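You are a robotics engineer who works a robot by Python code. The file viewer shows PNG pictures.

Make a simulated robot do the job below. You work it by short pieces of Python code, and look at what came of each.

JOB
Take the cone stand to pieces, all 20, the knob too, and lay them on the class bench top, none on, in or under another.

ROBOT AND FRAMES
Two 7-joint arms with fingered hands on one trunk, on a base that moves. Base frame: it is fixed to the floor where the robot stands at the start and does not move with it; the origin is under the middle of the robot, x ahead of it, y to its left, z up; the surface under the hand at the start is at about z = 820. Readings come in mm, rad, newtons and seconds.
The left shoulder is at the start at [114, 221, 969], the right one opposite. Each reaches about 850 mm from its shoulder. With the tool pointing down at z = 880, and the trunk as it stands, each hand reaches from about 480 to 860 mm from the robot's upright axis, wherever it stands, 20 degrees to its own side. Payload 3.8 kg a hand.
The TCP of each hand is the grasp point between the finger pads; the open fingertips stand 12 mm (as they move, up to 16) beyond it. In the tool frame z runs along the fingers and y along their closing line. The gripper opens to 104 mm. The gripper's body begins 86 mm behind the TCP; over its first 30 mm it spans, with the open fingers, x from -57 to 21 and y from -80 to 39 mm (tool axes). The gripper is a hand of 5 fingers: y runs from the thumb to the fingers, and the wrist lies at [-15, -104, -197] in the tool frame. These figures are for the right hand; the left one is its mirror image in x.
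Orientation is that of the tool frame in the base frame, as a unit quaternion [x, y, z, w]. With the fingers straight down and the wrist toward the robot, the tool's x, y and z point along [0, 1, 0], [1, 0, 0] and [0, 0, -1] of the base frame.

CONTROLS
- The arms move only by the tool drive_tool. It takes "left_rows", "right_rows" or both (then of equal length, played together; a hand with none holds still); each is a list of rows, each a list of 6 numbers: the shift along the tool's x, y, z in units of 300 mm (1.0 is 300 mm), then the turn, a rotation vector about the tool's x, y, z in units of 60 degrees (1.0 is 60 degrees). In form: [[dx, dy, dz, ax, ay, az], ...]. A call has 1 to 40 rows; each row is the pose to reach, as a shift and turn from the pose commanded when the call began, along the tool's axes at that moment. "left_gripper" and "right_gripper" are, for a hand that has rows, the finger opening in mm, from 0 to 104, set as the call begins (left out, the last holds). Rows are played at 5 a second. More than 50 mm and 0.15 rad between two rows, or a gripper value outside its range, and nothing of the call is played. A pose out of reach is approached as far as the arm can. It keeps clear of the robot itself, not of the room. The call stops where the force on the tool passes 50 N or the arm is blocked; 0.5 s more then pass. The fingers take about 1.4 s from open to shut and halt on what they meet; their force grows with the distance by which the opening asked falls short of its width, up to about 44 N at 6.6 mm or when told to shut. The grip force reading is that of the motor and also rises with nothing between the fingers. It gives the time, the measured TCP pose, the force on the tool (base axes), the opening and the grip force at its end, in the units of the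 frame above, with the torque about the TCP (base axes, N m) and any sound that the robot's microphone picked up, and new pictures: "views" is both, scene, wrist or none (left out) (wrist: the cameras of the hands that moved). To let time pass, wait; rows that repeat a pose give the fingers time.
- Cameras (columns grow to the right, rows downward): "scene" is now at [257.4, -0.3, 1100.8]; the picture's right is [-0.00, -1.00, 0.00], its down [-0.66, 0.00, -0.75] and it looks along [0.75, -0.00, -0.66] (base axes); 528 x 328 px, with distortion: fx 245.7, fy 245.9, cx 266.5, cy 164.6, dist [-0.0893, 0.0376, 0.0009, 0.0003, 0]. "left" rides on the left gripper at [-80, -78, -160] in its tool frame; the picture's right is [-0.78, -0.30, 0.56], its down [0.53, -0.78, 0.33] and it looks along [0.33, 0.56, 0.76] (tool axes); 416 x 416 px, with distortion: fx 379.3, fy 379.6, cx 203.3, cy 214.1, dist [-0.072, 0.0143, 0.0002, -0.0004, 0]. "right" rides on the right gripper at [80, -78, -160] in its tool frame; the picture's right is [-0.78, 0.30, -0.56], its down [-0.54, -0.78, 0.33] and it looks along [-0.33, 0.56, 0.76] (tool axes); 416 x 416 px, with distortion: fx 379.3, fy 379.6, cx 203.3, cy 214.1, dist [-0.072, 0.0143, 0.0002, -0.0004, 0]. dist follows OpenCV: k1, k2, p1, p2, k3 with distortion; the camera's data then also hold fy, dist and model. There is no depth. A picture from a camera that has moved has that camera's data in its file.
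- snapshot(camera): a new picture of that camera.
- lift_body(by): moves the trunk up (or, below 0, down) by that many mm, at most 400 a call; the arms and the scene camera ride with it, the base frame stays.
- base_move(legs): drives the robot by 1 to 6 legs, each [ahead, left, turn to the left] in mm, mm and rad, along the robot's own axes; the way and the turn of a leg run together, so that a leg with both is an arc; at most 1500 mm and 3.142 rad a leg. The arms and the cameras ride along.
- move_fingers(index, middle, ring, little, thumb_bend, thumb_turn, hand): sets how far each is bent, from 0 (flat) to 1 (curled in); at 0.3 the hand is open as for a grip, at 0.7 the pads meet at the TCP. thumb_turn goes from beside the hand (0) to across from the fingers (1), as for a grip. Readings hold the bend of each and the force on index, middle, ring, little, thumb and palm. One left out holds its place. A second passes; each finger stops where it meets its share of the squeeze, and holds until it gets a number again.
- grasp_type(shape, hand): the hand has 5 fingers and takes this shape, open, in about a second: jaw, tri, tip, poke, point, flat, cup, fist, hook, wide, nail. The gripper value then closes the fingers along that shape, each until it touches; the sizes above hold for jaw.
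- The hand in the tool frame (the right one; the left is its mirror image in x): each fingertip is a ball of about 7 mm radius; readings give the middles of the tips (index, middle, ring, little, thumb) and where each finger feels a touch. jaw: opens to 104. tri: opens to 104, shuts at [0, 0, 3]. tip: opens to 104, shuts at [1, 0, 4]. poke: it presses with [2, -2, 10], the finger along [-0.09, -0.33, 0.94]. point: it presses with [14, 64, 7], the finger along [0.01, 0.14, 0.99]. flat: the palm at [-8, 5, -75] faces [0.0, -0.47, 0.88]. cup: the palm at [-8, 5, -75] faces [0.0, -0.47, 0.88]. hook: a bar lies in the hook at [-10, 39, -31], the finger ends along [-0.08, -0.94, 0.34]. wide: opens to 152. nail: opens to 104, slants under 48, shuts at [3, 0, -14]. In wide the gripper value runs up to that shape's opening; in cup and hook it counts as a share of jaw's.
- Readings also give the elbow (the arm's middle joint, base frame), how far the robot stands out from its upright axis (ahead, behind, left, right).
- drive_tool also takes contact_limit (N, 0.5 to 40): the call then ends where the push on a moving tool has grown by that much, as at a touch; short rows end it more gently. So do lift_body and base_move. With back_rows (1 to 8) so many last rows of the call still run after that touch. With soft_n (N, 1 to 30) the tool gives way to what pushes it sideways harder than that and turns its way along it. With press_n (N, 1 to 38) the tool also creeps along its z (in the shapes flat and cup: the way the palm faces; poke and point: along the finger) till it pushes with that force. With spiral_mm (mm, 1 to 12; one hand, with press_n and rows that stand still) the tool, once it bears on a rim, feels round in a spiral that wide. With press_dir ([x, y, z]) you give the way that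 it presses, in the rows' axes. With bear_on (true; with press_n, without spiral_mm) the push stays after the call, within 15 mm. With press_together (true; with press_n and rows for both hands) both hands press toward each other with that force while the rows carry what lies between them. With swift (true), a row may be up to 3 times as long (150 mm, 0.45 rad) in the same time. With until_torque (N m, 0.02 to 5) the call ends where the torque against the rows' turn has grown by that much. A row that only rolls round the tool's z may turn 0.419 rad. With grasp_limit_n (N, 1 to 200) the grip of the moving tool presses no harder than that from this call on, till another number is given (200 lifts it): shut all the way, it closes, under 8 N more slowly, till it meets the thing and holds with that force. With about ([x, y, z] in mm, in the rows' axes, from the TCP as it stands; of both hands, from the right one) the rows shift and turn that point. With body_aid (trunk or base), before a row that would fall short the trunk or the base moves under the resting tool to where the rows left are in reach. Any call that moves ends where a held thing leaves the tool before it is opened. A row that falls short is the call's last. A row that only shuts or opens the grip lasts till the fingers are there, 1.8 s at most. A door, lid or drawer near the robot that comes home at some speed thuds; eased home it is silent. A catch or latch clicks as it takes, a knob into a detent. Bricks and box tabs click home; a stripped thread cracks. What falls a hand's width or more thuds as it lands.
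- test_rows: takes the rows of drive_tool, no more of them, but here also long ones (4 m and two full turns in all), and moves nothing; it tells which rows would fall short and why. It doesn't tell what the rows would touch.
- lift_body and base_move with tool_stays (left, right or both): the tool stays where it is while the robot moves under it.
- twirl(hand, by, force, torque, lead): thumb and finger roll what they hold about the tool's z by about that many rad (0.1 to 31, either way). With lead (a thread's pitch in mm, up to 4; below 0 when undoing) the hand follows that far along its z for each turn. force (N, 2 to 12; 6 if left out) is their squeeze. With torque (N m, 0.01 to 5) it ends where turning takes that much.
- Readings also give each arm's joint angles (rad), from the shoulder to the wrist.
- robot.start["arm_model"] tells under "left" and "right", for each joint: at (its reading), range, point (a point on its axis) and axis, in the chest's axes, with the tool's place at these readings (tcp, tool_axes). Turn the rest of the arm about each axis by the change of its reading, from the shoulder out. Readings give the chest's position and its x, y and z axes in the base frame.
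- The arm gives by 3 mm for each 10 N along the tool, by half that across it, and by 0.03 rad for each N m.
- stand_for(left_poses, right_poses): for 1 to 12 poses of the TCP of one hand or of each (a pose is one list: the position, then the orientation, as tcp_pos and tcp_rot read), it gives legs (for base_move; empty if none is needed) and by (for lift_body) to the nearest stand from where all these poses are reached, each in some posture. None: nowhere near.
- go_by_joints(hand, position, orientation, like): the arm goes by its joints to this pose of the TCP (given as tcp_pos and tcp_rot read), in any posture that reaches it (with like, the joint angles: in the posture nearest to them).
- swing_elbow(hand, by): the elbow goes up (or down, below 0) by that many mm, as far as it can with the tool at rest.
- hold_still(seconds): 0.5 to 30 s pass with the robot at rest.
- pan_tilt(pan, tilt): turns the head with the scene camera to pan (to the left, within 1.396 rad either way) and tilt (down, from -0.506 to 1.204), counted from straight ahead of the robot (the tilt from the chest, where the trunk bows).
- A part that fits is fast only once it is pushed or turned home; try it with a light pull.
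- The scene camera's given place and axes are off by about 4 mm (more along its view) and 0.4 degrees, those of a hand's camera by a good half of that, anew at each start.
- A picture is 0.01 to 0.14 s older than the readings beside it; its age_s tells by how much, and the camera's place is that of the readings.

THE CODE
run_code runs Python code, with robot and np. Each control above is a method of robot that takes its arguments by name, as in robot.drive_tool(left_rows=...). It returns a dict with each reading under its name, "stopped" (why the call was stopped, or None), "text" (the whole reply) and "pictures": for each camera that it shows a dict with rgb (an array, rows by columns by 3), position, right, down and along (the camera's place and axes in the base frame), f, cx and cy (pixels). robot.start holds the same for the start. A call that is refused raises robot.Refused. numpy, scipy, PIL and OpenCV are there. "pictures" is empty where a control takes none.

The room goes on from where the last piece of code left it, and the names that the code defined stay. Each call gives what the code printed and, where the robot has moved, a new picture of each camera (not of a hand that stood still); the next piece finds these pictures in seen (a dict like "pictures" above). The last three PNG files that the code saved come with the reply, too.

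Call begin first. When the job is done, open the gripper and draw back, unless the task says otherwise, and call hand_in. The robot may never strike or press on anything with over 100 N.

Request:
begin()

```text
The code runs in /workdir/runs/start0.
time_s: 0.0
left_tcp_pos: [444.4, 177.0, 1166.9]
left_tcp_rot: [0.707, 0.707, 0.0, 0.0]
left_contact_force: [-0.1, 0.1, 1.1]
left_wrist_torque: [0.0, 0.0, 0.01]
left_width: 103.6
left_grasp_force: 0.0
left_shape: jaw
left_bend: [0.3, 0.3, 0.3, 0.3, 0.3, 0.97]
left_finger forces: [0.0, 0.0, 0.1, 0.1, 0.1, 0.0]
left_fingertips: [[-5.4, 57.8, 3.0], [10.6, 59.1, 4.0], [27.8, 60.3, 0.1], [43.0, 57.4, -19.0], [0.8, -59.1, 1.6]]
left_joint angles: [2.712, 0.805, -1.201, 1.689, 1.719, -2.011, 0.934]
left_elbow: [266.2, 412.4, 1132.4]
right_tcp_pos: [553.3, -184.4, 1195.9]
right_tcp_rot: [0.708, 0.707, -0.001, -0.001]
right_contact_force: [-0.1, 0.8, -0.4]
right_wrist_torque: [0.0, -0.02, 0.01]
right_width: 103.6
right_grasp_force: 0.1
right_shape: jaw
right_bend: [0.3, 0.3, 0.3, 0.3, 0.3, 0.97]
right_finger forces: [0.2, 0.0, 0.0, 0.0, 0.0, 0.0]
right_fingertips: [[5.5, 58.6, 2.8], [-11.2, 59.2, 3.1], [-28.0, 58.9, -0.1], [-43.2, 57.0, -18.8], [-0.7, -59.7, 1.2]]
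right_joint angles: [2.557, 0.552, -1.073, 1.229, -1.775, 2.007, -2.517]
right_elbow: [319.2, -351.2, 1131.7]
trunk travel left (down, up): [-75.0, 381.0]
robot x, y, heading: [0.6, 4.5, -0.006]
stands out: [630.0, 319.0, 488.0, 430.0]
chest position: [76.0, -0.4, 983.4]
chest axes: [[0.9295, 0.0, -0.3689], [0.0, 1.0, 0.0], [0.3689, 0.0, 0.9295]]
head pan, tilt: [-0.003, 0.349]
at 0 s; pictures: scene, right, left
```

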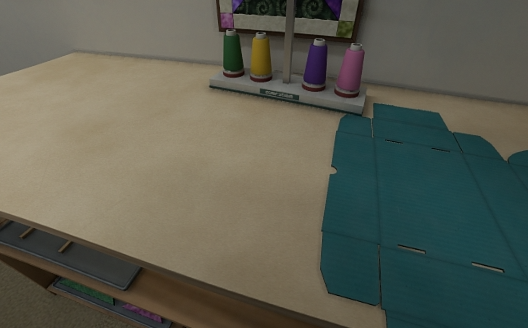

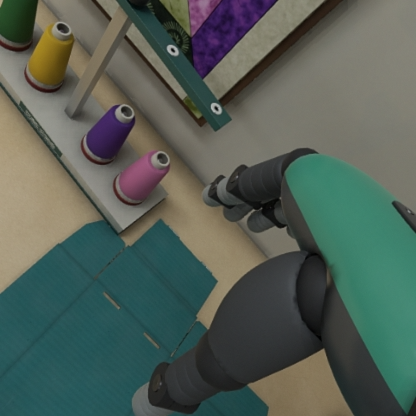

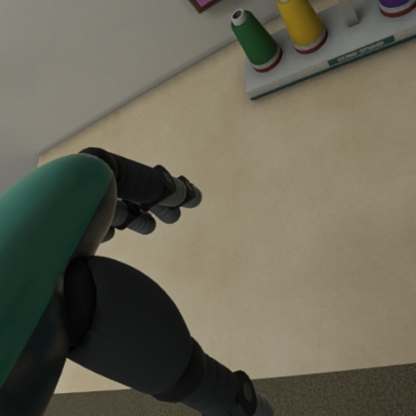

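```python
import json
from PIL import Image
print(robot.start.keys())
print(robot.start['arm_model'])
for k,v in robot.start['pictures'].items():
    print(k,{a:b for a,b in v.items() if a!='rgb'})
r=robot.pan_tilt(pan=0,tilt=-0.05)
print(r['text'])
def up(p,name,box=None,s=3):
    im=Image.fromarray(p['rgb'])
    if box: im=im.crop(box)
    im=im.resize((int(im.width*s),int(im.height*s)),Image.LANCZOS); im.save(name)
up(r['pictures']['scene'],'a.png',s=2.5)
```

```text
dict_keys(['stopped', 'text', 'time_s', 'left_tcp_pos', 'left_tcp_rot', 'left_contact_force', 'left_wrist_torque', 'left_width', 'left_grasp_force', 'left_shape', 'left_bend', 'left_finger forces', 'left_fingertips', 'left_joint angles', 'left_elbow', 'right_tcp_pos', 'right_tcp_rot', 'right_contact_force', 'right_wrist_torque', 'right_width', 'right_grasp_force', 'right_shape', 'right_bend', 'right_finger forces', 'right_fingertips', 'right_joint angles', 'right_elbow', 'trunk travel left (down, up)', 'robot x, y, heading', 'stands out', 'chest position', 'chest axes', 'head pan, tilt', 'pictures', 'arm_model'])
{'left': {'at': [2.71311, 0.80442, -1.20148, 1.69, 1.71915, -2.0101, 0.93427], 'range': [[-1.15192, 2.96706], [-0.40143, 2.56563], [-2.56563, 2.56563], [0.03491, 2.51327], [-2.86234, 2.86234], [-2.00713, 2.00713], [-3.00197, 3.00197]], 'point': [[39.6, 152.1, 0.2], [39.6, 221.1, 0.2], [64.8, 284.2, 55.4], [122.2, 412.3, 206.9], [121.7, 354.8, 299.6], [103.2, 192.5, 451.4], [150.2, 192.5, 422.7]], 'axis': [[0.0, -1.0, 0.0], [-0.9097, 0.0, 0.4152], [-0.288, -0.7204, -0.6309], [0.9564, -0.2503, -0.1507], [0.0832, 0.7279, -0.6807], [-0.4184, -0.5944, -0.6868], [-0.854, 0.0, 0.5203]], 'slides': [False, False, False, False, False, False, False], 'tcp': [273.0, 177.5, 306.6], 'tool_axes': [[0.0, 1.0, 0.0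], [0.9295, 0.0, 0.3689], [0.3689, 0.0, -0.9295]]}, 'right': {'at': [2.55743, 0.55083, -1.0732, 1.22836, -1.7743, 2.00783, -2.51746], 'range': [[-1.15192, 2.96706], [-0.40143, 2.56563], [-2.56563, 2.56563], [0.03491, 2.51327], [-2.86234, 2.86234], [-2.00713, 2.00713], [-3.00197, 3.00197]], 'point': [[39.6, -152.1, 0.1], [39.6, -221.1, 0.1], [80.7, -267.0, 62.4], [172.4, -351.8, 226.9], [189.2, -318.3, 329.3], [193.9, -200.2, 518.4], [240.9, -200.1, 489.8]], 'axis': [[0.0, -1.0, 0.0], [0.8344, 0.0, -0.5512], [0.4696, -0.5234, 0.711], [-0.8709, -0.4067, 0.2758], [0.0213, 0.5295, 0.848], [-0.3048, 0.8113, -0.4989], [0.8536, 0.0004, -0.5209]], 'slides': [False, False, False, False, False, False, False], 'tcp': [363.7, -185.1, 373.5], 'tool_axes': [[-0.0005, 1.0, 0.0], [0.9297, 0.0005, 0.3683], [0.3683, 0.0002, -0.9297]]}}
scene {'position': array([ 2.5740e+02, -3.0000e-01,  1.1008e+03]), 'right': array([-0.0025, -1.    ,  0.001 ]), 'down': array([-0.664 ,  0.0009, -0.7477]), 'along': array([ 0.7477, -0.0025, -0.664 ]), 'f': 245.7, 'cx': 266.5, 'cy': 164.6, 'fy': 245.9, 'dist': array([-0.0893,  0.0376,  0.0009,  0.0003,  0.    ]), 'model': 'radial', 'age_s': 0.036}
right {'position': array([ 476.6, -104. , 1355.3]), 'right': array([ 0.297 , -0.776 ,  0.5564]), 'down': array([-0.7765, -0.5354, -0.3322]), 'along': array([ 0.5556, -0.3334, -0.7616]), 'f': 379.3, 'cx': 203.3, 'cy': 214.1, 'fy': 379.6, 'dist': array([-0.072 ,  0.0143,  0.0002, -0.0004,  0.    ]), 'model': 'radial', 'age_s': 0.027}
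left {'position': array([ 366.7,   95.5, 1328.2]), 'right': array([-0.296 , -0.7762, -0.5568]), 'down': array([-0.7773,  0.5345, -0.332 ]), 'along': array([ 0.5553,  0.3344, -0.7615]), 'f': 379.3, 'cx': 203.3, 'cy': 214.1, 'fy': 379.6, 'dist': array([-0.072 ,  0.0143,  0.0002, -0.0004,  0.    ]), 'model': 'radial', 'age_s': 0.034}
time_s: 1.3
left_tcp_pos: [444.4, 177.0, 1166.9]
left_tcp_rot: [0.707, 0.707, 0.0, 0.0]
left_contact_force: [0.5, -0.4, -0.9]
left_wrist_torque: [0.02, 0.02, -0.01]
left_width: 103.6
left_grasp_force: 0.1
left_shape: jaw
left_bend: [0.3, 0.3, 0.3, 0.3, 0.3, 0.97]
left_finger forces: [0.0, 0.0, 0.0, 0.1, 0.0, 0.0]
left_fingertips: [[-5.4, 57.8, 3.0], [10.6, 59.1, 4.0], [27.8, 60.3, 0.1], [43.0, 57.4, -19.0], [0.8, -59.1, 1.6]]
left_joint angles: [2.712, 0.805, -1.201, 1.689, 1.719, -2.011, 0.934]
left_elbow: [266.2, 412.4, 1132.4]
right_tcp_pos: [553.3, -184.4, 1195.9]
right_tcp_rot: [0.708, 0.707, -0.001, -0.001]
right_contact_force: [-1.0, 0.0, -1.0]
right_wrist_torque: [0.01, -0.04, -0.01]
right_width: 103.6
right_grasp_force: 0.2
right_shape: jaw
right_bend: [0.3, 0.3, 0.3, 0.3, 0.3, 0.97]
right_finger forces: [0.1, 0.1, 0.0, 0.0, 0.1, 0.0]
right_fingertips: [[5.5, 58.6, 2.8], [-11.2, 59.2, 3.1], [-28.0, 58.9, -0.1], [-43.2, 57.0, -18.8], [-0.7, -59.7, 1.2]]
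right_joint angles: [2.557, 0.552, -1.073, 1.229, -1.775, 2.007, -2.517]
right_elbow: [319.2, -351.2, 1131.7]
trunk travel left (down, up): [-75.0, 381.0]
robot x, y, heading: [0.6, 4.5, -0.006]
stands out: [630.0, 319.0, 488.0, 430.0]
chest position: [75.9, -0.4, 983.4]
chest axes: [[0.9295, 0.0, -0.3689], [0.0, 1.0, 0.0], [0.3689, 0.0, 0.9295]]
head pan, tilt: [0.002, -0.051]
at 1 s; pictures: scene, a.png
```

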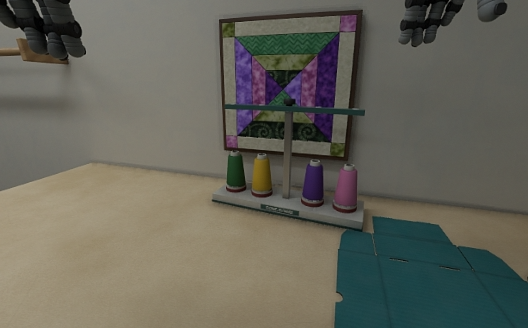

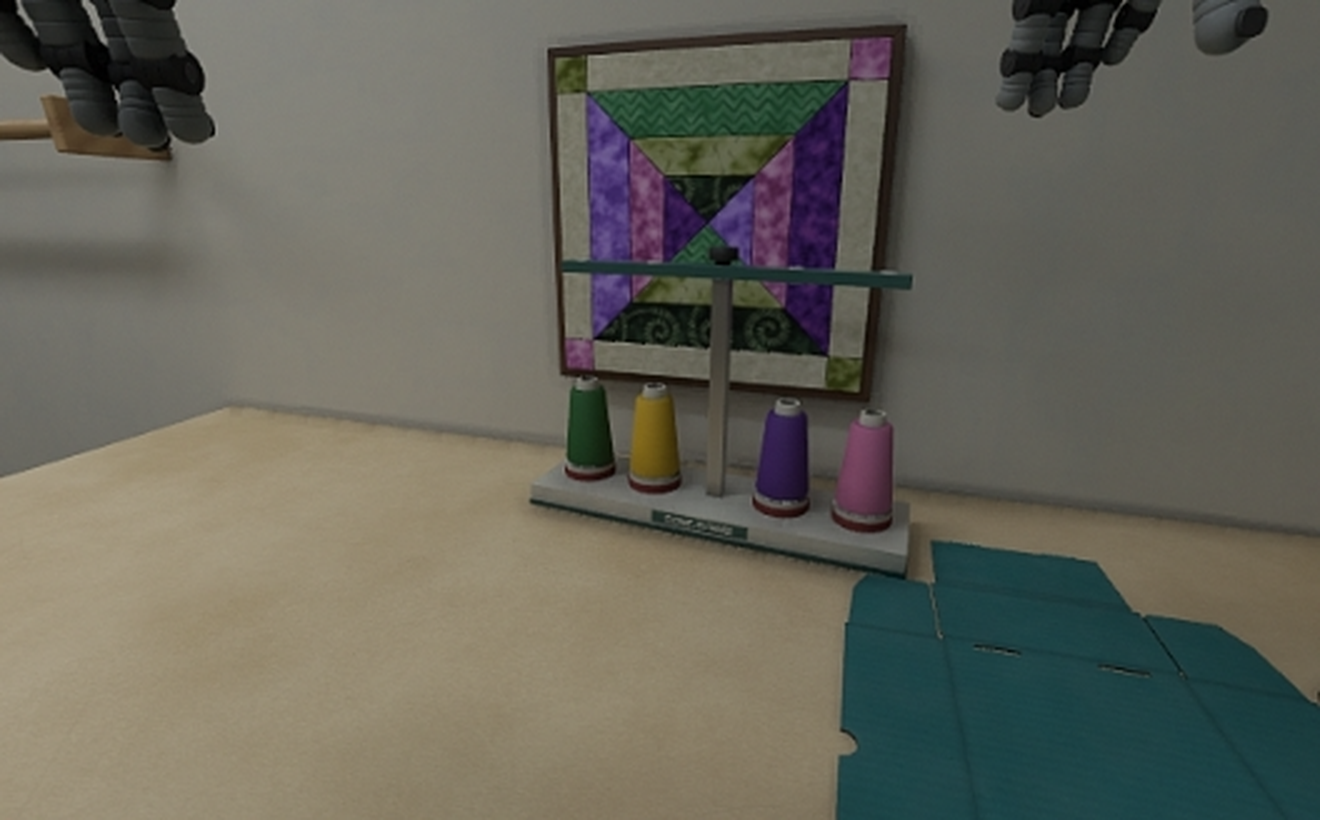

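```python
P0=r['pictures']['scene']
up(P0,'a.png',box=(200,85,380,240),s=7)
r1=robot.pan_tilt(pan=0.8,tilt=0.3); up(r1['pictures']['scene'],'b.png',s=2)
r2=robot.pan_tilt(pan=-0.8,tilt=0.3); up(r2['pictures']['scene'],'c.png',s=2)
r3=robot.pan_tilt(pan=0,tilt=0.8)
```

```text
at 6 s; pictures: scene, a.png, b.png, c.png
```

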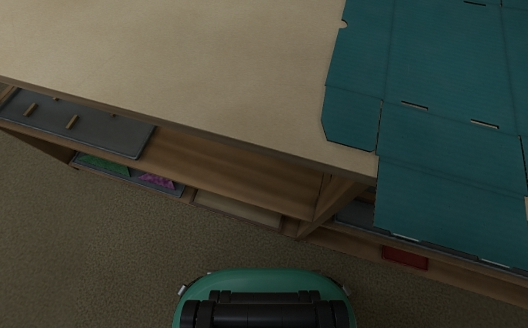

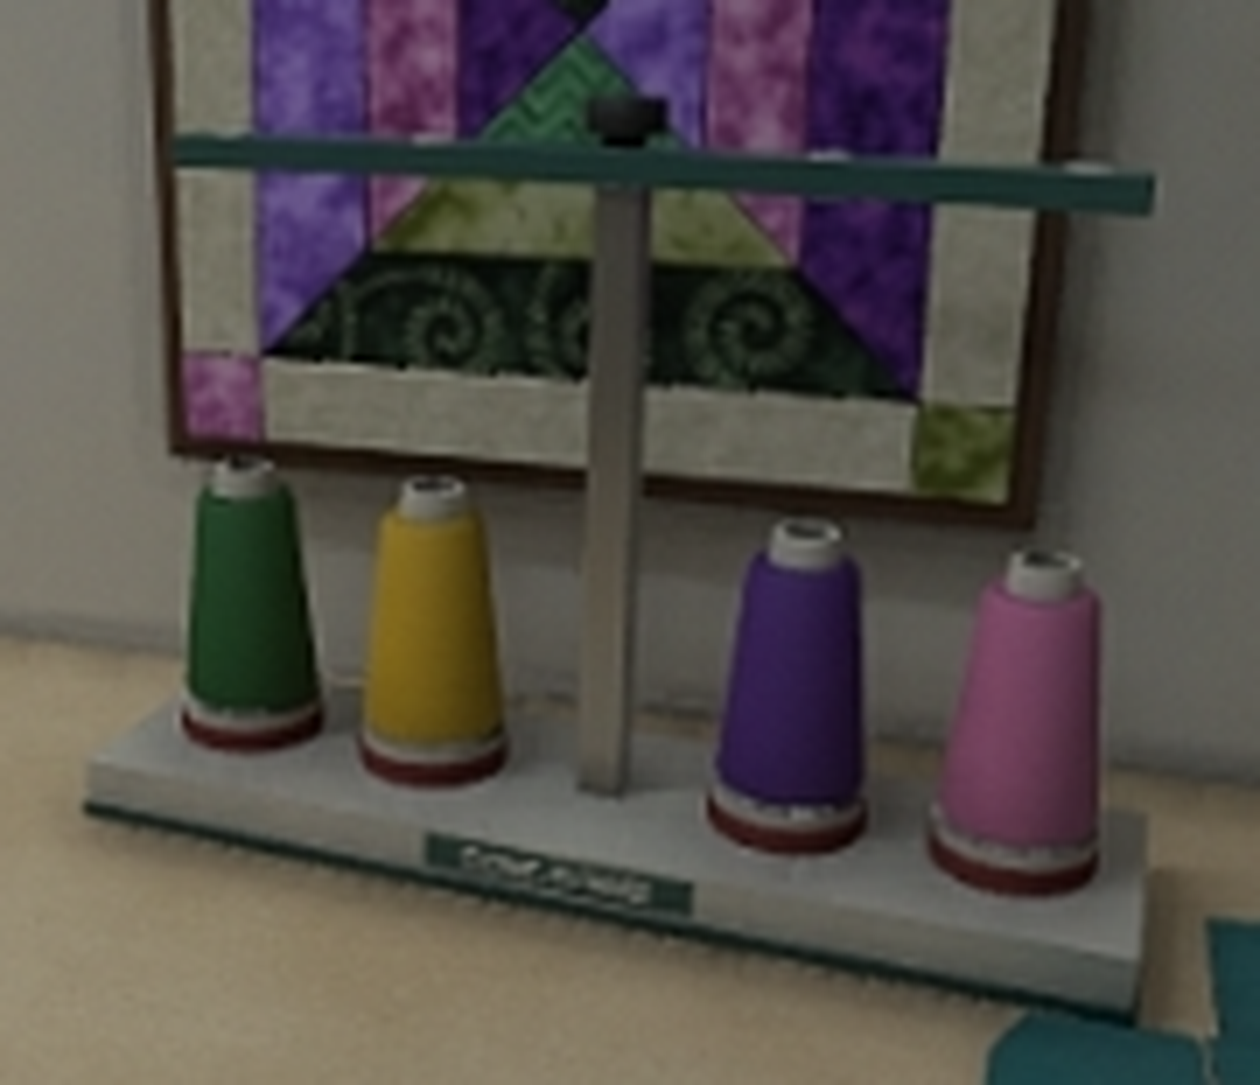

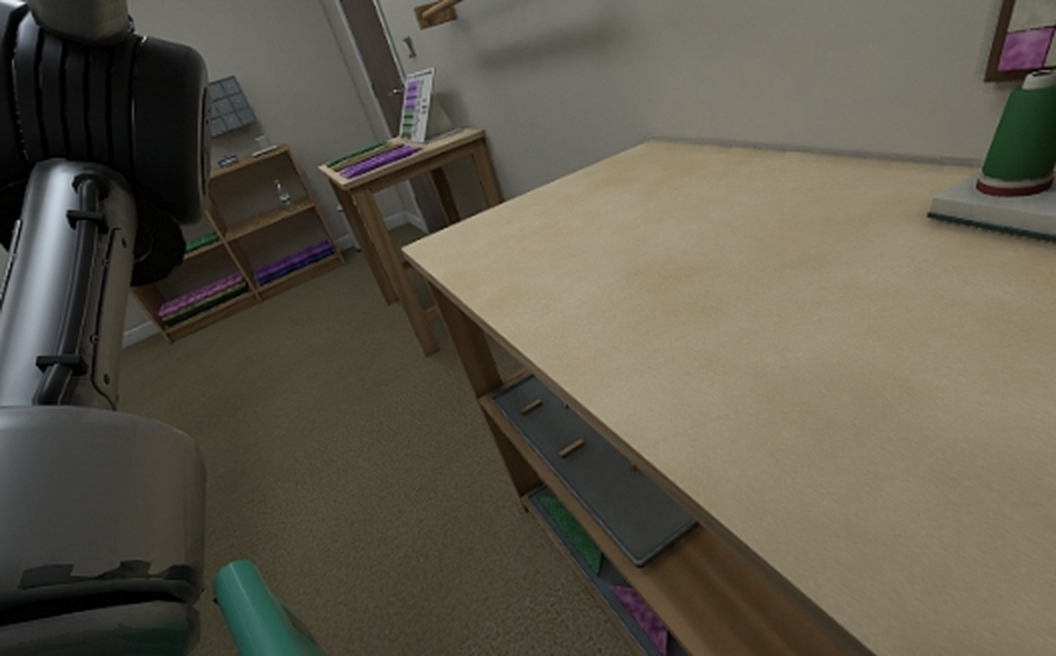

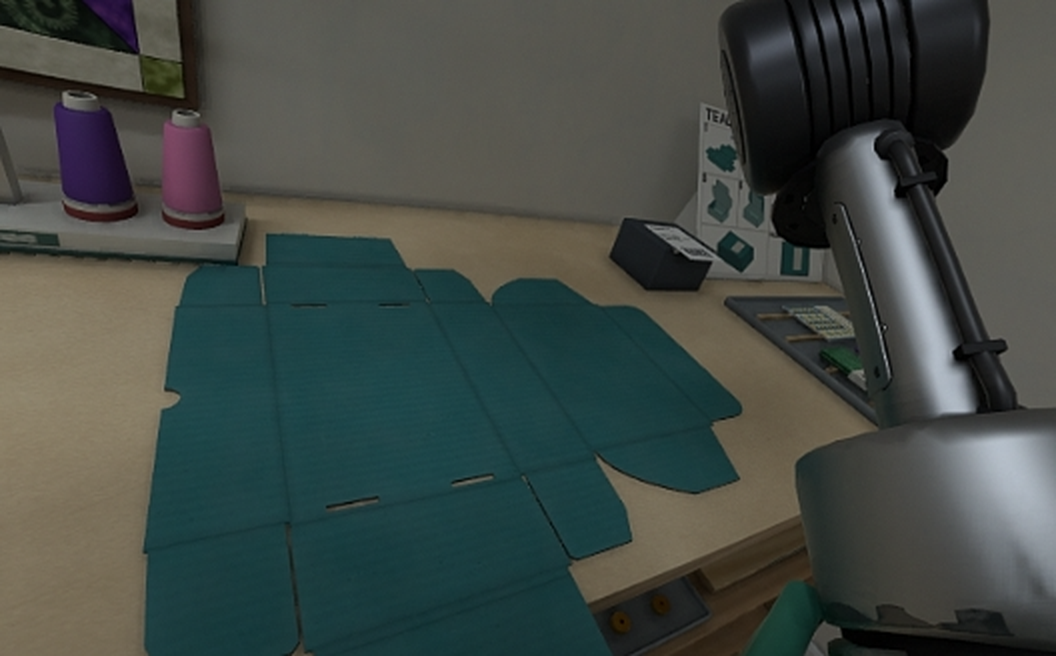

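```python
import cv2, time
from scipy.spatial.transform import Rotation as Rot, Slerp
from PIL import ImageDraw
np.set_printoptions(precision=3,suppress=True,linewidth=160)
def Kd(p): return np.array([[p['f'],0,p['cx']],[0,p.get('fy',p['f']),p['cy']],[0,0,1.]]), np.array(p.get('dist',np.zeros(5)),float)
def camR(p): return np.array([p['right'],p['down'],p['along']],float).T
def ray(p,u,v):
    K,d=Kd(p); x=cv2.undistortPointsIter(np.array([[[u,v]]],float),K,d,None,None,(3,50,1e-9))[0,0]
    w=camR(p)@np.array([x[0],x[1],1.]); return np.array(p['position'],float), w/np.linalg.norm(w)
def onz(p,u,v,z):
    o,w=ray(p,u,v); return o+w*(z-o[2])/w[2]
def proj(p,X):
    X=np.atleast_2d(np.array(X,float)); K,d=Kd(p)
    Xc=(X-np.array(p['position']))@camR(p)
    return cv2.projectPoints(Xc,np.zeros(3),np.zeros(3),K,d)[0][:,0,:]
def tri(obs):
    A=np.zeros((3,3));b=np.zeros(3)
    for p,u,v in obs:
        o,w=ray(p,u,v);M=np.eye(3)-np.outer(w,w);A+=M;b+=M@o
    X=np.linalg.solve(A,b)
    return X,[np.round(proj(p,X)[0]-[u,v],1) for p,u,v in obs]
def zoom(p,name,box=None,s=3,pts=None,grid=20,gain=1.0):
    rgb=p['rgb']
    if gain!=1: rgb=np.clip(255*(rgb/255.)**(1/gain),0,255).astype(np.uint8)
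    im=Image.fromarray(rgb)
    if box is None: box=(0,0,im.width,im.height)
    box=tuple(int(b) for b in box)
    im=im.crop(box); im=im.resize((int(im.width*s),int(im.height*s)),Image.BICUBIC)
    d=ImageDraw.Draw(im)
    f=lambda u,v:((u-box[0]+.5)*s,(v-box[1]+.5)*s)
    if grid:
        for u in range((box[0]//grid+1)*grid,box[2],grid):
            x=f(u,0)[0]; d.line([x,0,x,8],fill='yellow'); d.text((x+2,8),str(u),fill='yellow')
        for v in range((box[1]//grid+1)*grid,box[3],grid):
            y=f(0,v)[1]; d.line([0,y,8,y],fill='yellow'); d.text((10,y-5),str(v),fill='yellow')
    if pts is not None:
        for q in proj(p,pts):
            x,y=f(*q); d.ellipse([x-2,y-2,x+2,y+2],fill='red')
    if name: im.save(name)
    return im
S0=robot.start['pictures']['scene'];R0=robot.start['pictures']['right'];L0=robot.start['pictures']['left']
for nm,uv in dict(baseFL=(209,86),baseFR=(361,114),edge1=(0,212),edge2=(320,310),wallL=(73,53),wallR=(520,103)).items():
    print(nm,onz(S0,*uv,820))
print(onz(r1['pictures']['scene'],201,124,820),onz(r1['pictures']['scene'],325,70,820))
zoom(R0,'a.png',box=(0,0,260,260),s=4.5,gain=1.3)
zoom(L0,'b.png',box=(216,0,416,130),s=5,gain=1.3)
zoom(P0,'c.png',box=(200,85,380,240),s=6,gain=1.3)
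```

```text
baseFL [899.105 155.948 820.   ]
baseFR [ 747.887 -218.259  820.   ]
edge1 [469.428 392.779 820.   ]
edge2 [343.4   -57.064 820.   ]
wallL [1236.479  758.514  820.   ]
wallR [ 814.619 -660.39   820.   ]
[632.161 925.857 820.   ] [1220.842  735.642  820.   ]
at 6 s; pictures: a.png, b.png, c.png
```

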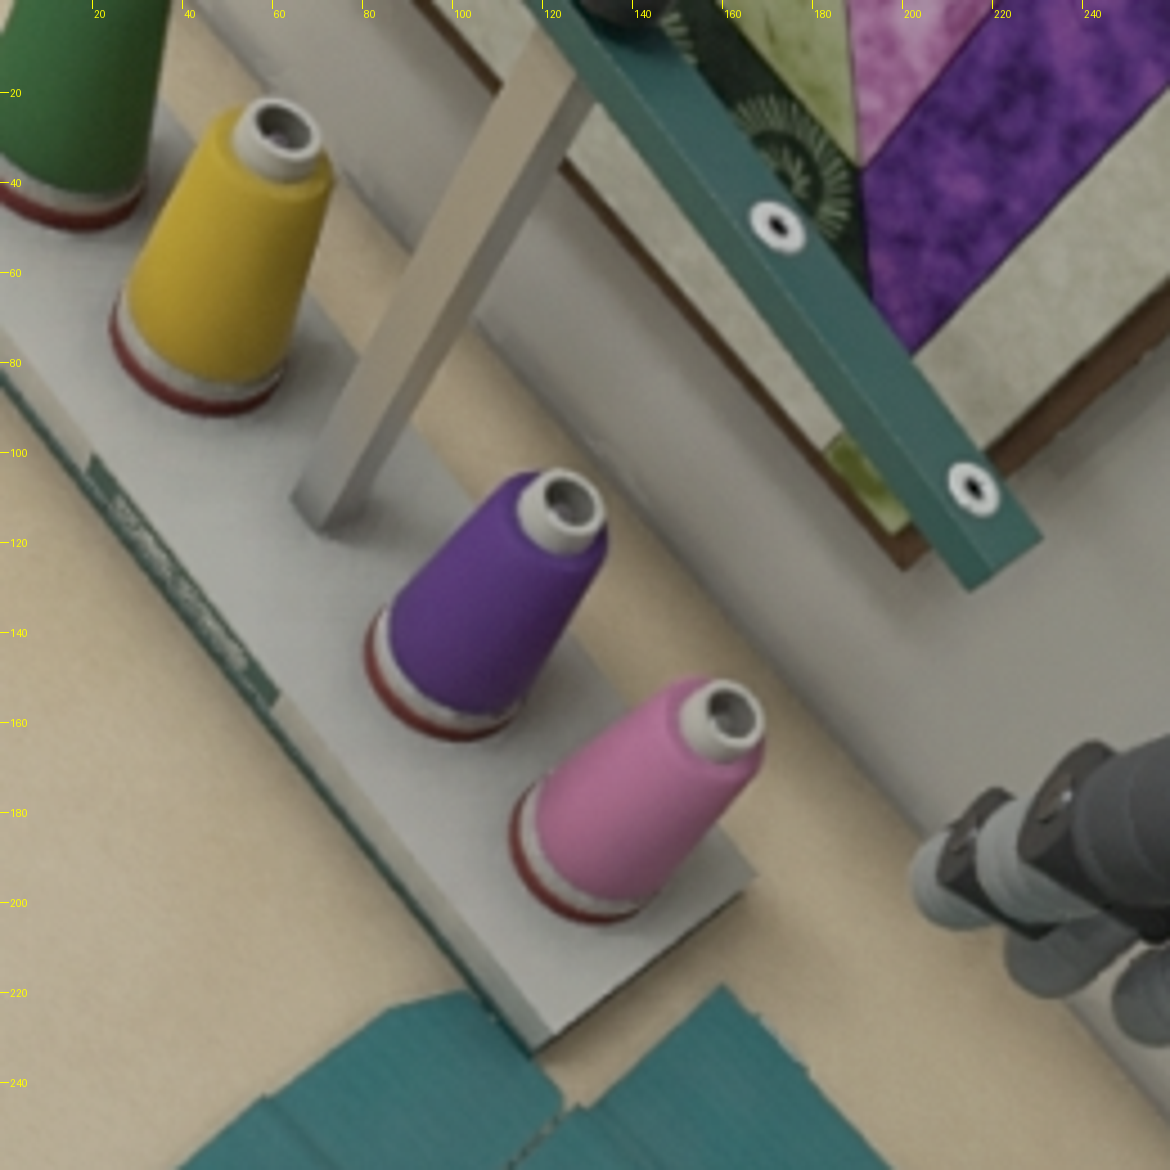

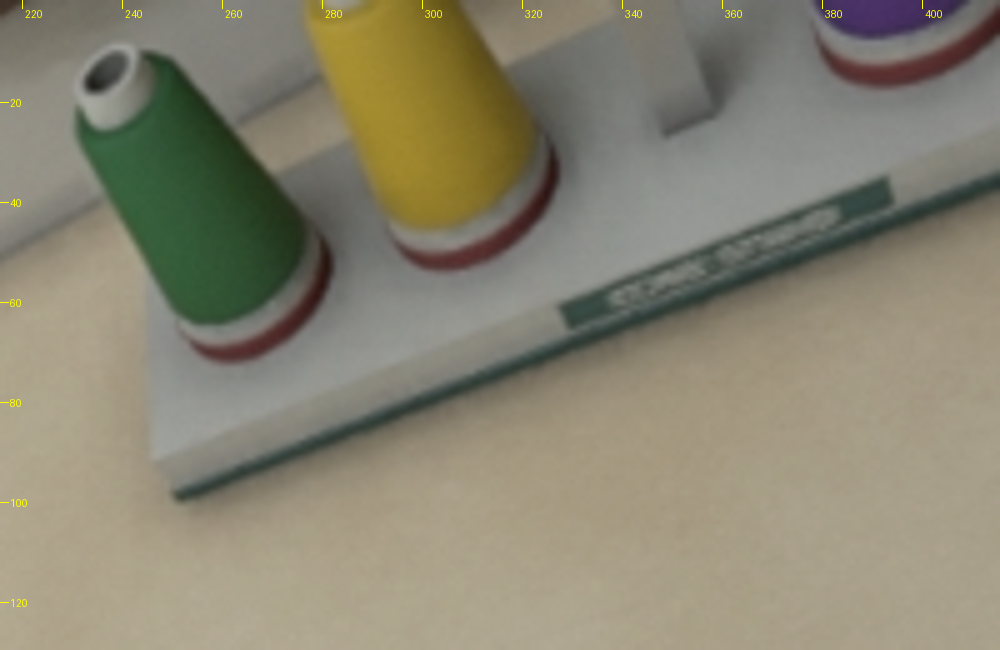

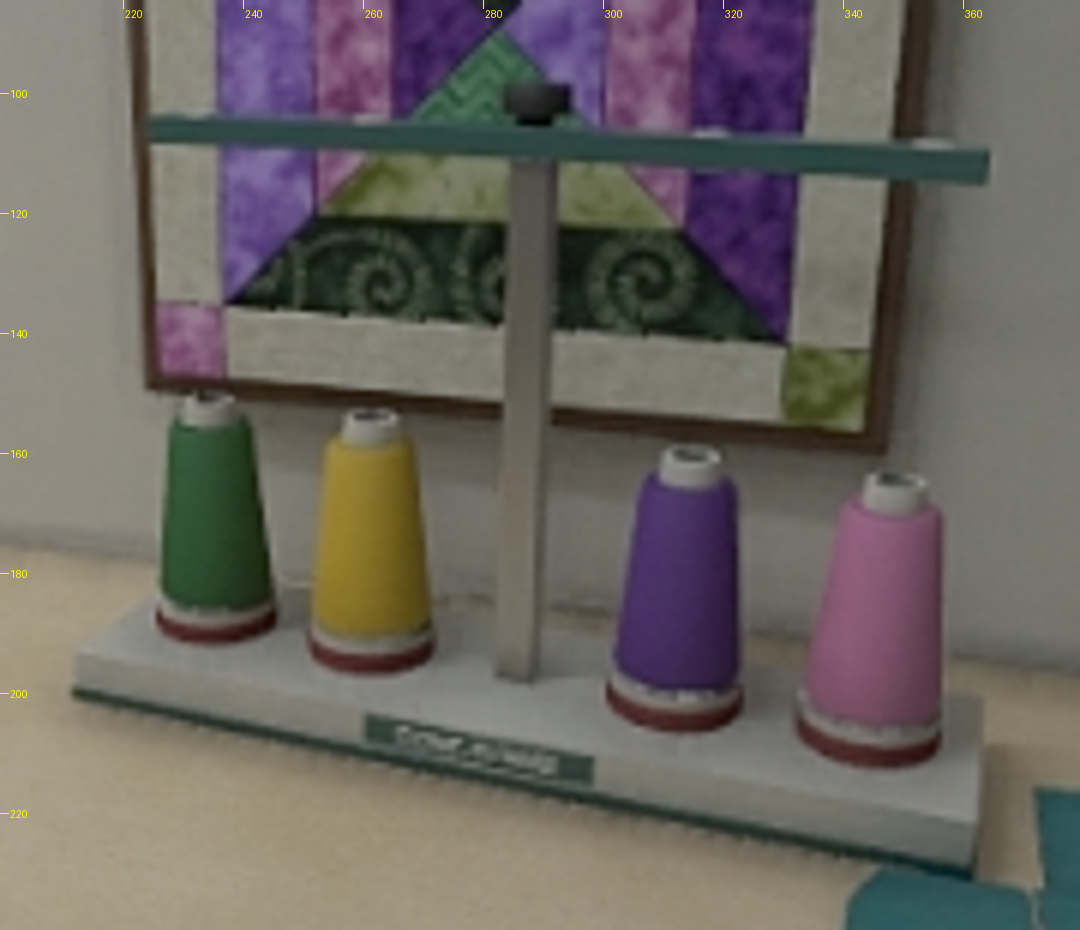

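```python
pts=dict(pink=[(R0,161.7,158.7),(P0,348.7,164.3)],purple=[(R0,125.8,111.3),(P0,314.7,160.3)],yellow=[(R0,62.3,27.7),(P0,261.3,153.5)],green=[(L0,237,13.7),(P0,234.2,150.5)],
e4=[(R0,215.6,107.6),(P0,355,108)],e3=[(R0,172.2,49.7),(P0,317.7,106.6)],bFRt=[(R0,122,229),(P0,362,221.5)],bFRb=[(R0,118,233),(P0,361,230)],bFLt=[(L0,246,91.5),(P0,212,193)],bFLb=[(L0,250.5,99.5),(P0,211.5,200)],
bBR=[(R0,167,194),(P0,363,201)],mast=[(R0,71.5,119),(P0,288.5,198)],barR=[(R0,219,123),(P0,364,110)],pic=[(R0,200.5,126),(P0,346,160)])
for k,v in pts.items(): print(k,*tri(v))
```

```text
pink [ 805.494 -191.359  955.492] [array([-0.2, -0.2]), array([0.2, 0. ])]
purple [ 836.8   -117.387  955.101] [array([-0.3, -0.4]), array([0.3, 0.1])]
yellow [889.906  13.008 956.418] [array([-0.9, -1.2]), array([0.6, 0.2])]
green [913.309  85.26  960.728] [array([-1.2,  2.6]), array([ 1.4, -0.6])]
e4 [ 802.627 -190.571 1085.177] [array([0.1, 0.2]), array([-0.1, -0. ])]
e3 [ 834.595 -116.821 1083.994] [array([-0.6, -0.9]), array([0.5, 0.1])]
bFRt [ 740.7   -212.597  842.234] [array([0.4, 0.6]), array([-0.5, -0.1])]
bFRb [ 743.65  -214.853  817.88 ] [array([0.3, 0.5]), array([-0.4, -0.1])]
bFLt [883.421 147.722 847.501] [array([-1.1,  2.4]), array([ 1.5, -0.7])]
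bFLb [881.847 150.396 826.743] [array([-1.1,  2.3]), array([ 1.5, -0.7])]
bBR [ 843.052 -253.479  840.784] [array([0.2, 0.4]), array([-0.2, -0.1])]
mast [857.307 -58.644 843.026] [array([-0.5, -0.5]), array([0.4, 0.1])]
barR [ 788.151 -203.552 1082.884] [array([0.9, 1.5]), array([-0.9, -0.1])]
pic [ 937.517 -229.947  923.863] [array([-0.5, -0.7]), array([0.5, 0.1])]
at 6 s; pictures: none, as the robot has not moved
```

```python
def Rdown(yaw=0.,tilt=0.,roll=0.):
    # yaw: heading of tool y (thumb->fingers); tilt>0: fingers point forward
    R=np.array([[0,1,0],[1,0,0],[0,0,-1.]]).T
    return Rot.from_euler('z',yaw).as_matrix()@Rot.from_euler('y',-tilt).as_matrix()@Rot.from_euler('x',roll).as_matrix()@R
def pose(p,R): return [float(x) for x in p]+[float(x) for x in Rot.from_matrix(R).as_quat()]
for p in [(862,-52,1095),(862,-52,860),(805,-191,850),(915,85,850),(805,-191,1085),(915,85,1085)]:
  for yaw in (-0.37,0.,0.4):
    try:
        r=robot.stand_for(right_poses=[pose(p,Rdown(yaw))]); print(p,yaw,'R',r['text'].replace('\n',' | ')[:250])
    except Exception as e: print(e)
print(r.keys())
```

```text
(862, -52, 1095) -0.37 R legs: [[75.0, 75.0, 0.0], [0.0, 0.0, 1.047]] | by: 100.0
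(862, -52, 1095) 0.0 R legs: [[75.0, 75.0, 0.0], [0.0, 0.0, 1.047]] | by: 200.0
(862, -52, 1095) 0.4 R legs: [[75.0, 75.0, 0.0], [0.0, 0.0, 1.047]] | by: 200.0
(862, -52, 860) -0.37 R legs: [[150.0, 150.0, 0.0]] | by: 0.0
(862, -52, 860) 0.0 R legs: [[150.0, 150.0, 0.0]] | by: 0.0
(862, -52, 860) 0.4 R legs: [[150.0, 150.0, 0.0]] | by: 0.0
(805, -191, 850) -0.37 R legs: [[75.0, 75.0, 0.0], [0.0, 0.0, 0.262]] | by: 0.0
(805, -191, 850) 0.0 R legs: [[75.0, 75.0, 0.0], [0.0, 0.0, 0.262]] | by: 0.0
(805, -191, 850) 0.4 R legs: [[75.0, 75.0, 0.0], [0.0, 0.0, 0.262]] | by: 0.0
(915, 85, 850) -0.37 R legs: [[150.0, 300.0, 0.0], [0.0, 0.0, 0.262]] | by: 0.0
(915, 85, 850) 0.0 R legs: [[150.0, 300.0, 0.0], [0.0, 0.0, 0.262]] | by: 0.0
(915, 85, 850) 0.4 R legs: [[75.0, 75.0, 0.0], [0.0, 0.0, 1.047]] | by: 0.0
(805, -191, 1085) -0.37 R legs: [[150.0, 150.0, 0.0]] | by: 100.0
(805, -191, 1085) 0.0 R legs: [[75.0, 75.0, 0.0], [0.0, 0.0, 1.047]] | by: 100.0
(805, -191, 1085) 0.4 R legs: [[75.0, 75.0, 0.0], [0.0, 0.0, 1.047]] | by: 200.0
(915, 85, 1085) -0.37 R legs: [[150.0, 150.0, 0.0], [0.0, 0.0, 1.571]] | by: 100.0
(915, 85, 1085) 0.0 R legs: [[150.0, 150.0, 0.0], [0.0, 0.0, 1.571]] | by: 100.0
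(915, 85, 1085) 0.4 R legs: [[150.0, 150.0, 0.0], [0.0, 0.0, 1.571]] | by: 200.0
dict_keys(['stopped', 'text', 'legs', 'by', 'pictures'])
at 6 s; pictures: scene
```

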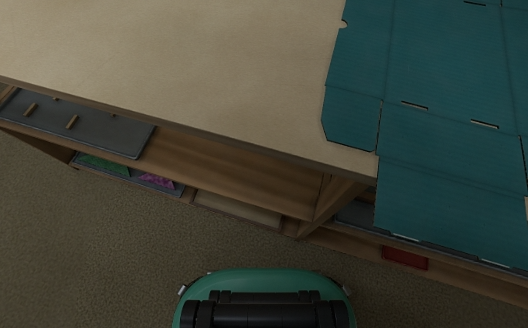

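```python
ST={}
def upd(r):
    for k,v in r.items():
        if k not in('text','pictures'): ST[k]=v
    return r
upd(r3)
def cur(h): return np.array(ST[h+'_tcp_pos'],float), Rot.from_quat(ST[h+'_tcp_rot']).as_matrix()
def rep(h,r=None,full=False):
    p,R=cur(h)
    s=f"{h} p={np.round(p,1)} z={np.round(R[:,2],3)} y={np.round(R[:,1],3)} F={ST[h+'_contact_force']} T={ST[h+'_wrist_torque']} w={ST[h+'_width']} g={ST[h+'_grasp_force']} ff={ST[h+'_finger forces']}"
    if r is not None:
        if r.get('stopped'): s+=' STOPPED: '+str(r['stopped'])
        known=('left_','right_','time_s','trunk travel','robot x','stands out','chest ','head pan')
        ex=[l for l in r['text'].split('\n') if not l.startswith(known)]
        if ex: s+=' | '+' | '.join(ex)
    print(s)
    if full: print('   q',ST[h+'_joint angles'],'elbow',ST[h+'_elbow'],'tips',ST[h+'_fingertips'],'bend',ST[h+'_bend'])
def mkrows(h,wps,step=30.,astep=0.12):
    p0,R0_=cur(h); rows=[]; pa,Ra=p0,R0_
    for pb,Rb in wps:
        pb=np.array(pb,float); Rb=Ra if Rb is None else Rb
        rv=Rot.from_matrix(Ra.T@Rb).as_rotvec()
        n=max(1,int(np.ceil(np.linalg.norm(pb-pa)/step)),int(np.ceil(np.linalg.norm(rv)/astep)))
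        for i in range(1,n+1):
            p=pa+(pb-pa)*i/n; R=Ra@Rot.from_rotvec(rv*i/n).as_matrix()
            rows.append([float(x) for x in np.r_[R0_.T@(p-p0)/300, Rot.from_matrix(R0_.T@R).as_rotvec()/(np.pi/3)]])
        pa,Ra=pb,Rb
    return rows
def test(h,wps):
    rows=mkrows(h,wps,45,0.14)
    if len(rows)>40: rows=mkrows(h,wps,100,0.4)
    r=robot.test_rows(**{h+'_rows':rows}); return r
def path(h,wps,step=30.,astep=0.12,grip=None,hold=0,quiet=False,**kw):
    rows=mkrows(h,wps,step,astep); rows+=[rows[-1]]*hold
    assert len(rows)<=40,len(rows)
    a={h+'_rows':rows}
    if grip is not None: a[h+'_gripper']=float(grip)
    r=upd(robot.drive_tool(**a,**kw))
    if not quiet or r.get('stopped'): rep(h,r)
    return r
def go(h,p,R=None,**kw): return path(h,[(p,R)],**kw)
def rel(h,d,**kw): return go(h,cur(h)[0]+np.array(d,float),None,**kw)
def grip(h,w,n=1,quiet=False,**kw):
    r=upd(robot.drive_tool(**{h+'_rows':[[0.]*6]*n,h+'_gripper':float(w)},**kw))
    if not quiet: rep(h,r)
    return r
def snap(c):
    r=robot.snapshot(camera=c); return r['pictures'][c]
def body(): print({k:ST[k] for k in ['robot x, y, heading','stands out','chest position','trunk travel left (down, up)','head pan, tilt']},ST['chest axes'][0])
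r=upd(robot.lift_body(by=150)); rep('left',r); rep('right',r); body()
r=upd(robot.pan_tilt(pan=0,tilt=1.2)); D=r['pictures']['scene']; zoom(D,'a.png',s=2,gain=1.5)
r=upd(robot.pan_tilt(pan=0,tilt=0.3)); P1=r['pictures']['scene']; print(P1['position'])
```

```text
left p=[ 445.6  177.5 1316.7] z=[ 0.  0. -1.] y=[1. 0. 0.] F=[0.0, -0.1, 0.8] T=[-0.02, -0.02, 0.0] w=103.6 g=0.0 ff=[0.0, 0.1, 0.1, 0.0, 0.1, 0.1]
right p=[ 554.7 -186.  1344.7] z=[-0.003  0.    -1.   ] y=[ 1.     0.    -0.003] F=[-0.4, 0.1, 0.0] T=[0.0, 0.03, 0.01] w=103.6 g=0.2 ff=[0.0, 0.0, 0.0, 0.0, 0.0, 0.0]
{'robot x, y, heading': [0.6, 4.5, -0.006], 'stands out': [631.0, 319.0, 476.0, 414.0], 'chest position': [13.1, 0.0, 1152.6], 'trunk travel left (down, up)': [-225.0, 231.0], 'head pan, tilt': [0.0, 0.798]} [0.9899, 0.0, -0.1417]
[ 159.7   -0.1 1312.8]
at 12 s; pictures: scene, right, left, a.png
```

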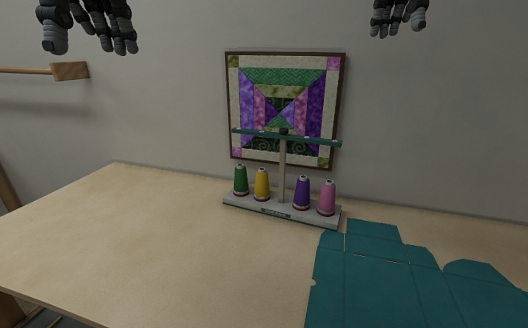

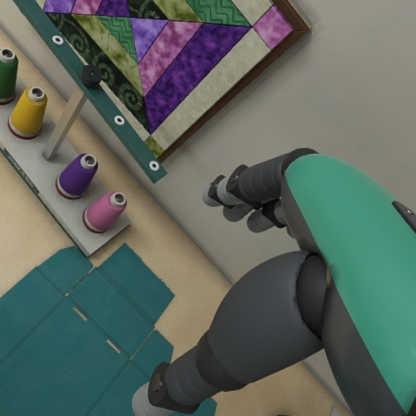

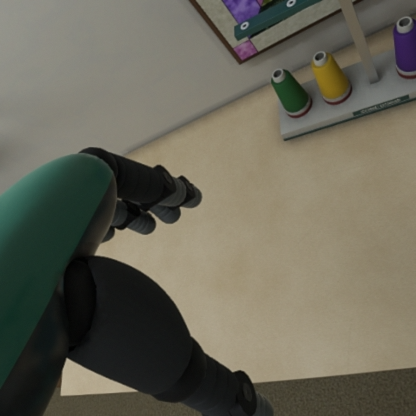

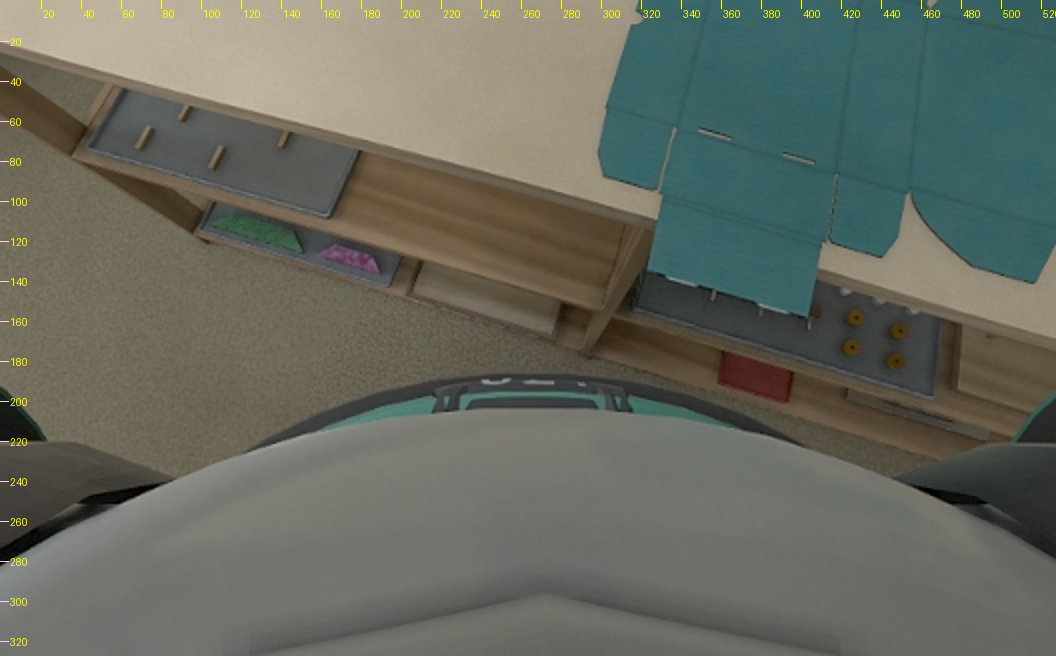

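```python
n_t=np.array([0.9586,-0.285,0]); t_t=np.array([0.285,0.9586,0])
def tb(X): return np.round([X@n_t,X@t_t,X[2]],0)
for uv in [(324,135),(403,158),(329,110),(0,22),(298,76),(318,5),(527,168)]:
    X=onz(D,*uv,820); print(uv,X,tb(X))
D3=r3['pictures']['scene']
print('shelf',tb(tri([(D,294,177),(D3,299,239)])[0]),tb(tri([(D,301,153),(D3,313,221)])[0]))
for z in (150,250,350,450): print(z,onz(D3,262,269,z),onz(D3,178,292,z),onz(D3,352,295,z))
AM=robot.start['arm_model']
def fk(h,q,allp=False):
    m=AM[h]; R=np.eye(3); t=np.zeros(3); P=[];A=[]
    for i in range(7):
        a=np.array(m['axis'][i]);a=a/np.linalg.norm(a);c=np.array(m['point'][i])
        P.append(R@c+t);A.append(R@a)
        Ri=Rot.from_rotvec(a*(q[i]-m['at'][i])).as_matrix()
        t=t+R@(c-Ri@c); R=R@Ri
    p=R@np.array(m['tcp'])+t; Rt=R@np.array(m['tool_axes']).T
    return (p,Rt,np.array(P),np.array(A)) if allp else (p,Rt)
def chest(): return np.array(ST['chest position'],float),np.array(ST['chest axes'],float).T
c,C=chest()
for h in('left','right'):
    p,Rt=fk(h,ST[h+'_joint angles']); print(c+C@p,cur(h)[0],(C@Rt).round(2))
def ik(h,p,R,q0,ch=None,it=80,marg=0.05):
    c,C=ch or chest(); p=C.T@(np.array(p,float)-c); R=C.T@R
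    rg=np.array(AM[h]['range']); lo=rg[:,0]+marg; hi=rg[:,1]-marg; q=np.clip(np.array(q0,float),lo,hi)
    for k in range(it):
        pp,RR,P,A=fk(h,q,True)
        e=np.r_[(p-pp)/300,Rot.from_matrix(R@RR.T).as_rotvec()]
        if np.linalg.norm(e)<1e-3: break
        J=np.vstack([np.cross(A,pp-P).T/300,A.T])
        dq=J.T@np.linalg.solve(J@J.T+1e-3*np.eye(6),e)
        fx=((q<=lo)&(dq<0))|((q>=hi)&(dq>0))
        if fx.any():
            J[:,fx]=0; dq=J.T@np.linalg.solve(J@J.T+1e-3*np.eye(6),e)
        m=np.abs(dq).max()
        if m>0.4: dq*=0.4/m
        q=np.clip(q+dq,lo,hi)
    return q,np.linalg.norm(e)
```

```text
(324, 135) [ 267.007 -106.292  820.   ] [286. -26. 820.]
(403, 158) [ 223.448 -251.08   820.   ] [ 286. -177.  820.]
(329, 110) [ 317.364 -118.951  820.   ] [338. -24. 820.]
(0, 22) [530.706 579.668 820.   ] [344. 707. 820.]
(298, 76) [390.387 -62.494 820.   ] [392.  51. 820.]
(318, 5) [ 570.282 -113.378  820.   ] [579.  54. 820.]
(527, 168) [ 204.679 -487.995  820.   ] [ 335. -409.  820.]
shelf [364. -39. -10.] [352. -15. 465.]
150 [220.11   15.284 150.   ] [143.222 301.917 150.   ] [ 133.728 -290.955  150.   ]
250 [221.275  13.608 250.   ] [152.761 269.021 250.   ] [ 144.302 -259.275  250.   ]
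350 [222.439  11.933 350.   ] [162.3   236.125 350.   ] [ 154.875 -227.595  350.   ]
450 [223.603  10.257 450.   ] [171.839 203.229 450.   ] [ 165.448 -195.915  450.   ]
[ 444.544  178.282 1318.602] [ 444.4  177.8 1317.8] [[-0.  1.  0.]
 [ 1.  0. -0.]
 [-0.  0. -1.]]
[ 553.039 -184.993 1347.338] [ 554.3 -185.8 1346.2] [[-0.  1.  0.]
 [ 1.  0. -0.]
 [-0.  0. -1.]]
at 12 s; pictures: none, as the robot has not moved
```

```python
r=upd(robot.base_move(legs=[[0,0,-0.281],[20,330,0]])); rep('right',r); body()
r=upd(robot.base_move(legs=[[50,0,0]],contact_limit=10)); rep('right',r); body()
x=ST['robot x, y, heading']; print(tb(np.array([x[0],x[1],0])))
P2=r['pictures']['scene']
r=upd(robot.pan_tilt(pan=0,tilt=1.2)); D=r['pictures']['scene']; zoom(D,'a.png',s=2,gain=1.5)
r=upd(robot.pan_tilt(pan=-0.1,tilt=0.4)); P2=r['pictures']['scene']; zoom(P2,'b.png',s=2.5,gain=1.3)
```

```text
right p=[ 590.8  -17.4 1346.8] z=[ 0.002  0.001 -1.   ] y=[ 0.963 -0.27   0.001] F=[-0.6, -0.1, 0.0] T=[0.04, -0.03, 0.02] w=103.6 g=0.1 ff=[0.0, 0.0, 0.0, 0.0, 0.0, 0.0]
{'robot x, y, heading': [109.4, 314.5, -0.278], 'stands out': [629.0, 353.0, 474.0, 417.0], 'chest position': [119.0, 309.0, 1152.6], 'trunk travel left (down, up)': [-225.0, 231.0], 'head pan, tilt': [0.0, 0.3]} [0.9528, -0.2688, -0.1408]
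right p=[ 637.   -26.8 1347.2] z=[ 0.003 -0.    -1.   ] y=[ 0.963 -0.27   0.003] F=[-0.2, 0.1, 1.0] T=[0.0, 0.03, 0.0] w=103.6 g=0.2 ff=[0.0, 0.0, 0.0, 0.1, 0.1, 0.0]
{'robot x, y, heading': [155.9, 300.2, -0.278], 'stands out': [628.0, 376.0, 476.0, 414.0], 'chest position': [164.9, 298.5, 1151.7], 'trunk travel left (down, up)': [-225.0, 231.0], 'head pan, tilt': [0.0, 0.3]} [0.953, -0.2687, -0.1398]
[ 64. 332.   0.]
at 20 s; pictures: scene, right, left, a.png, b.png
```

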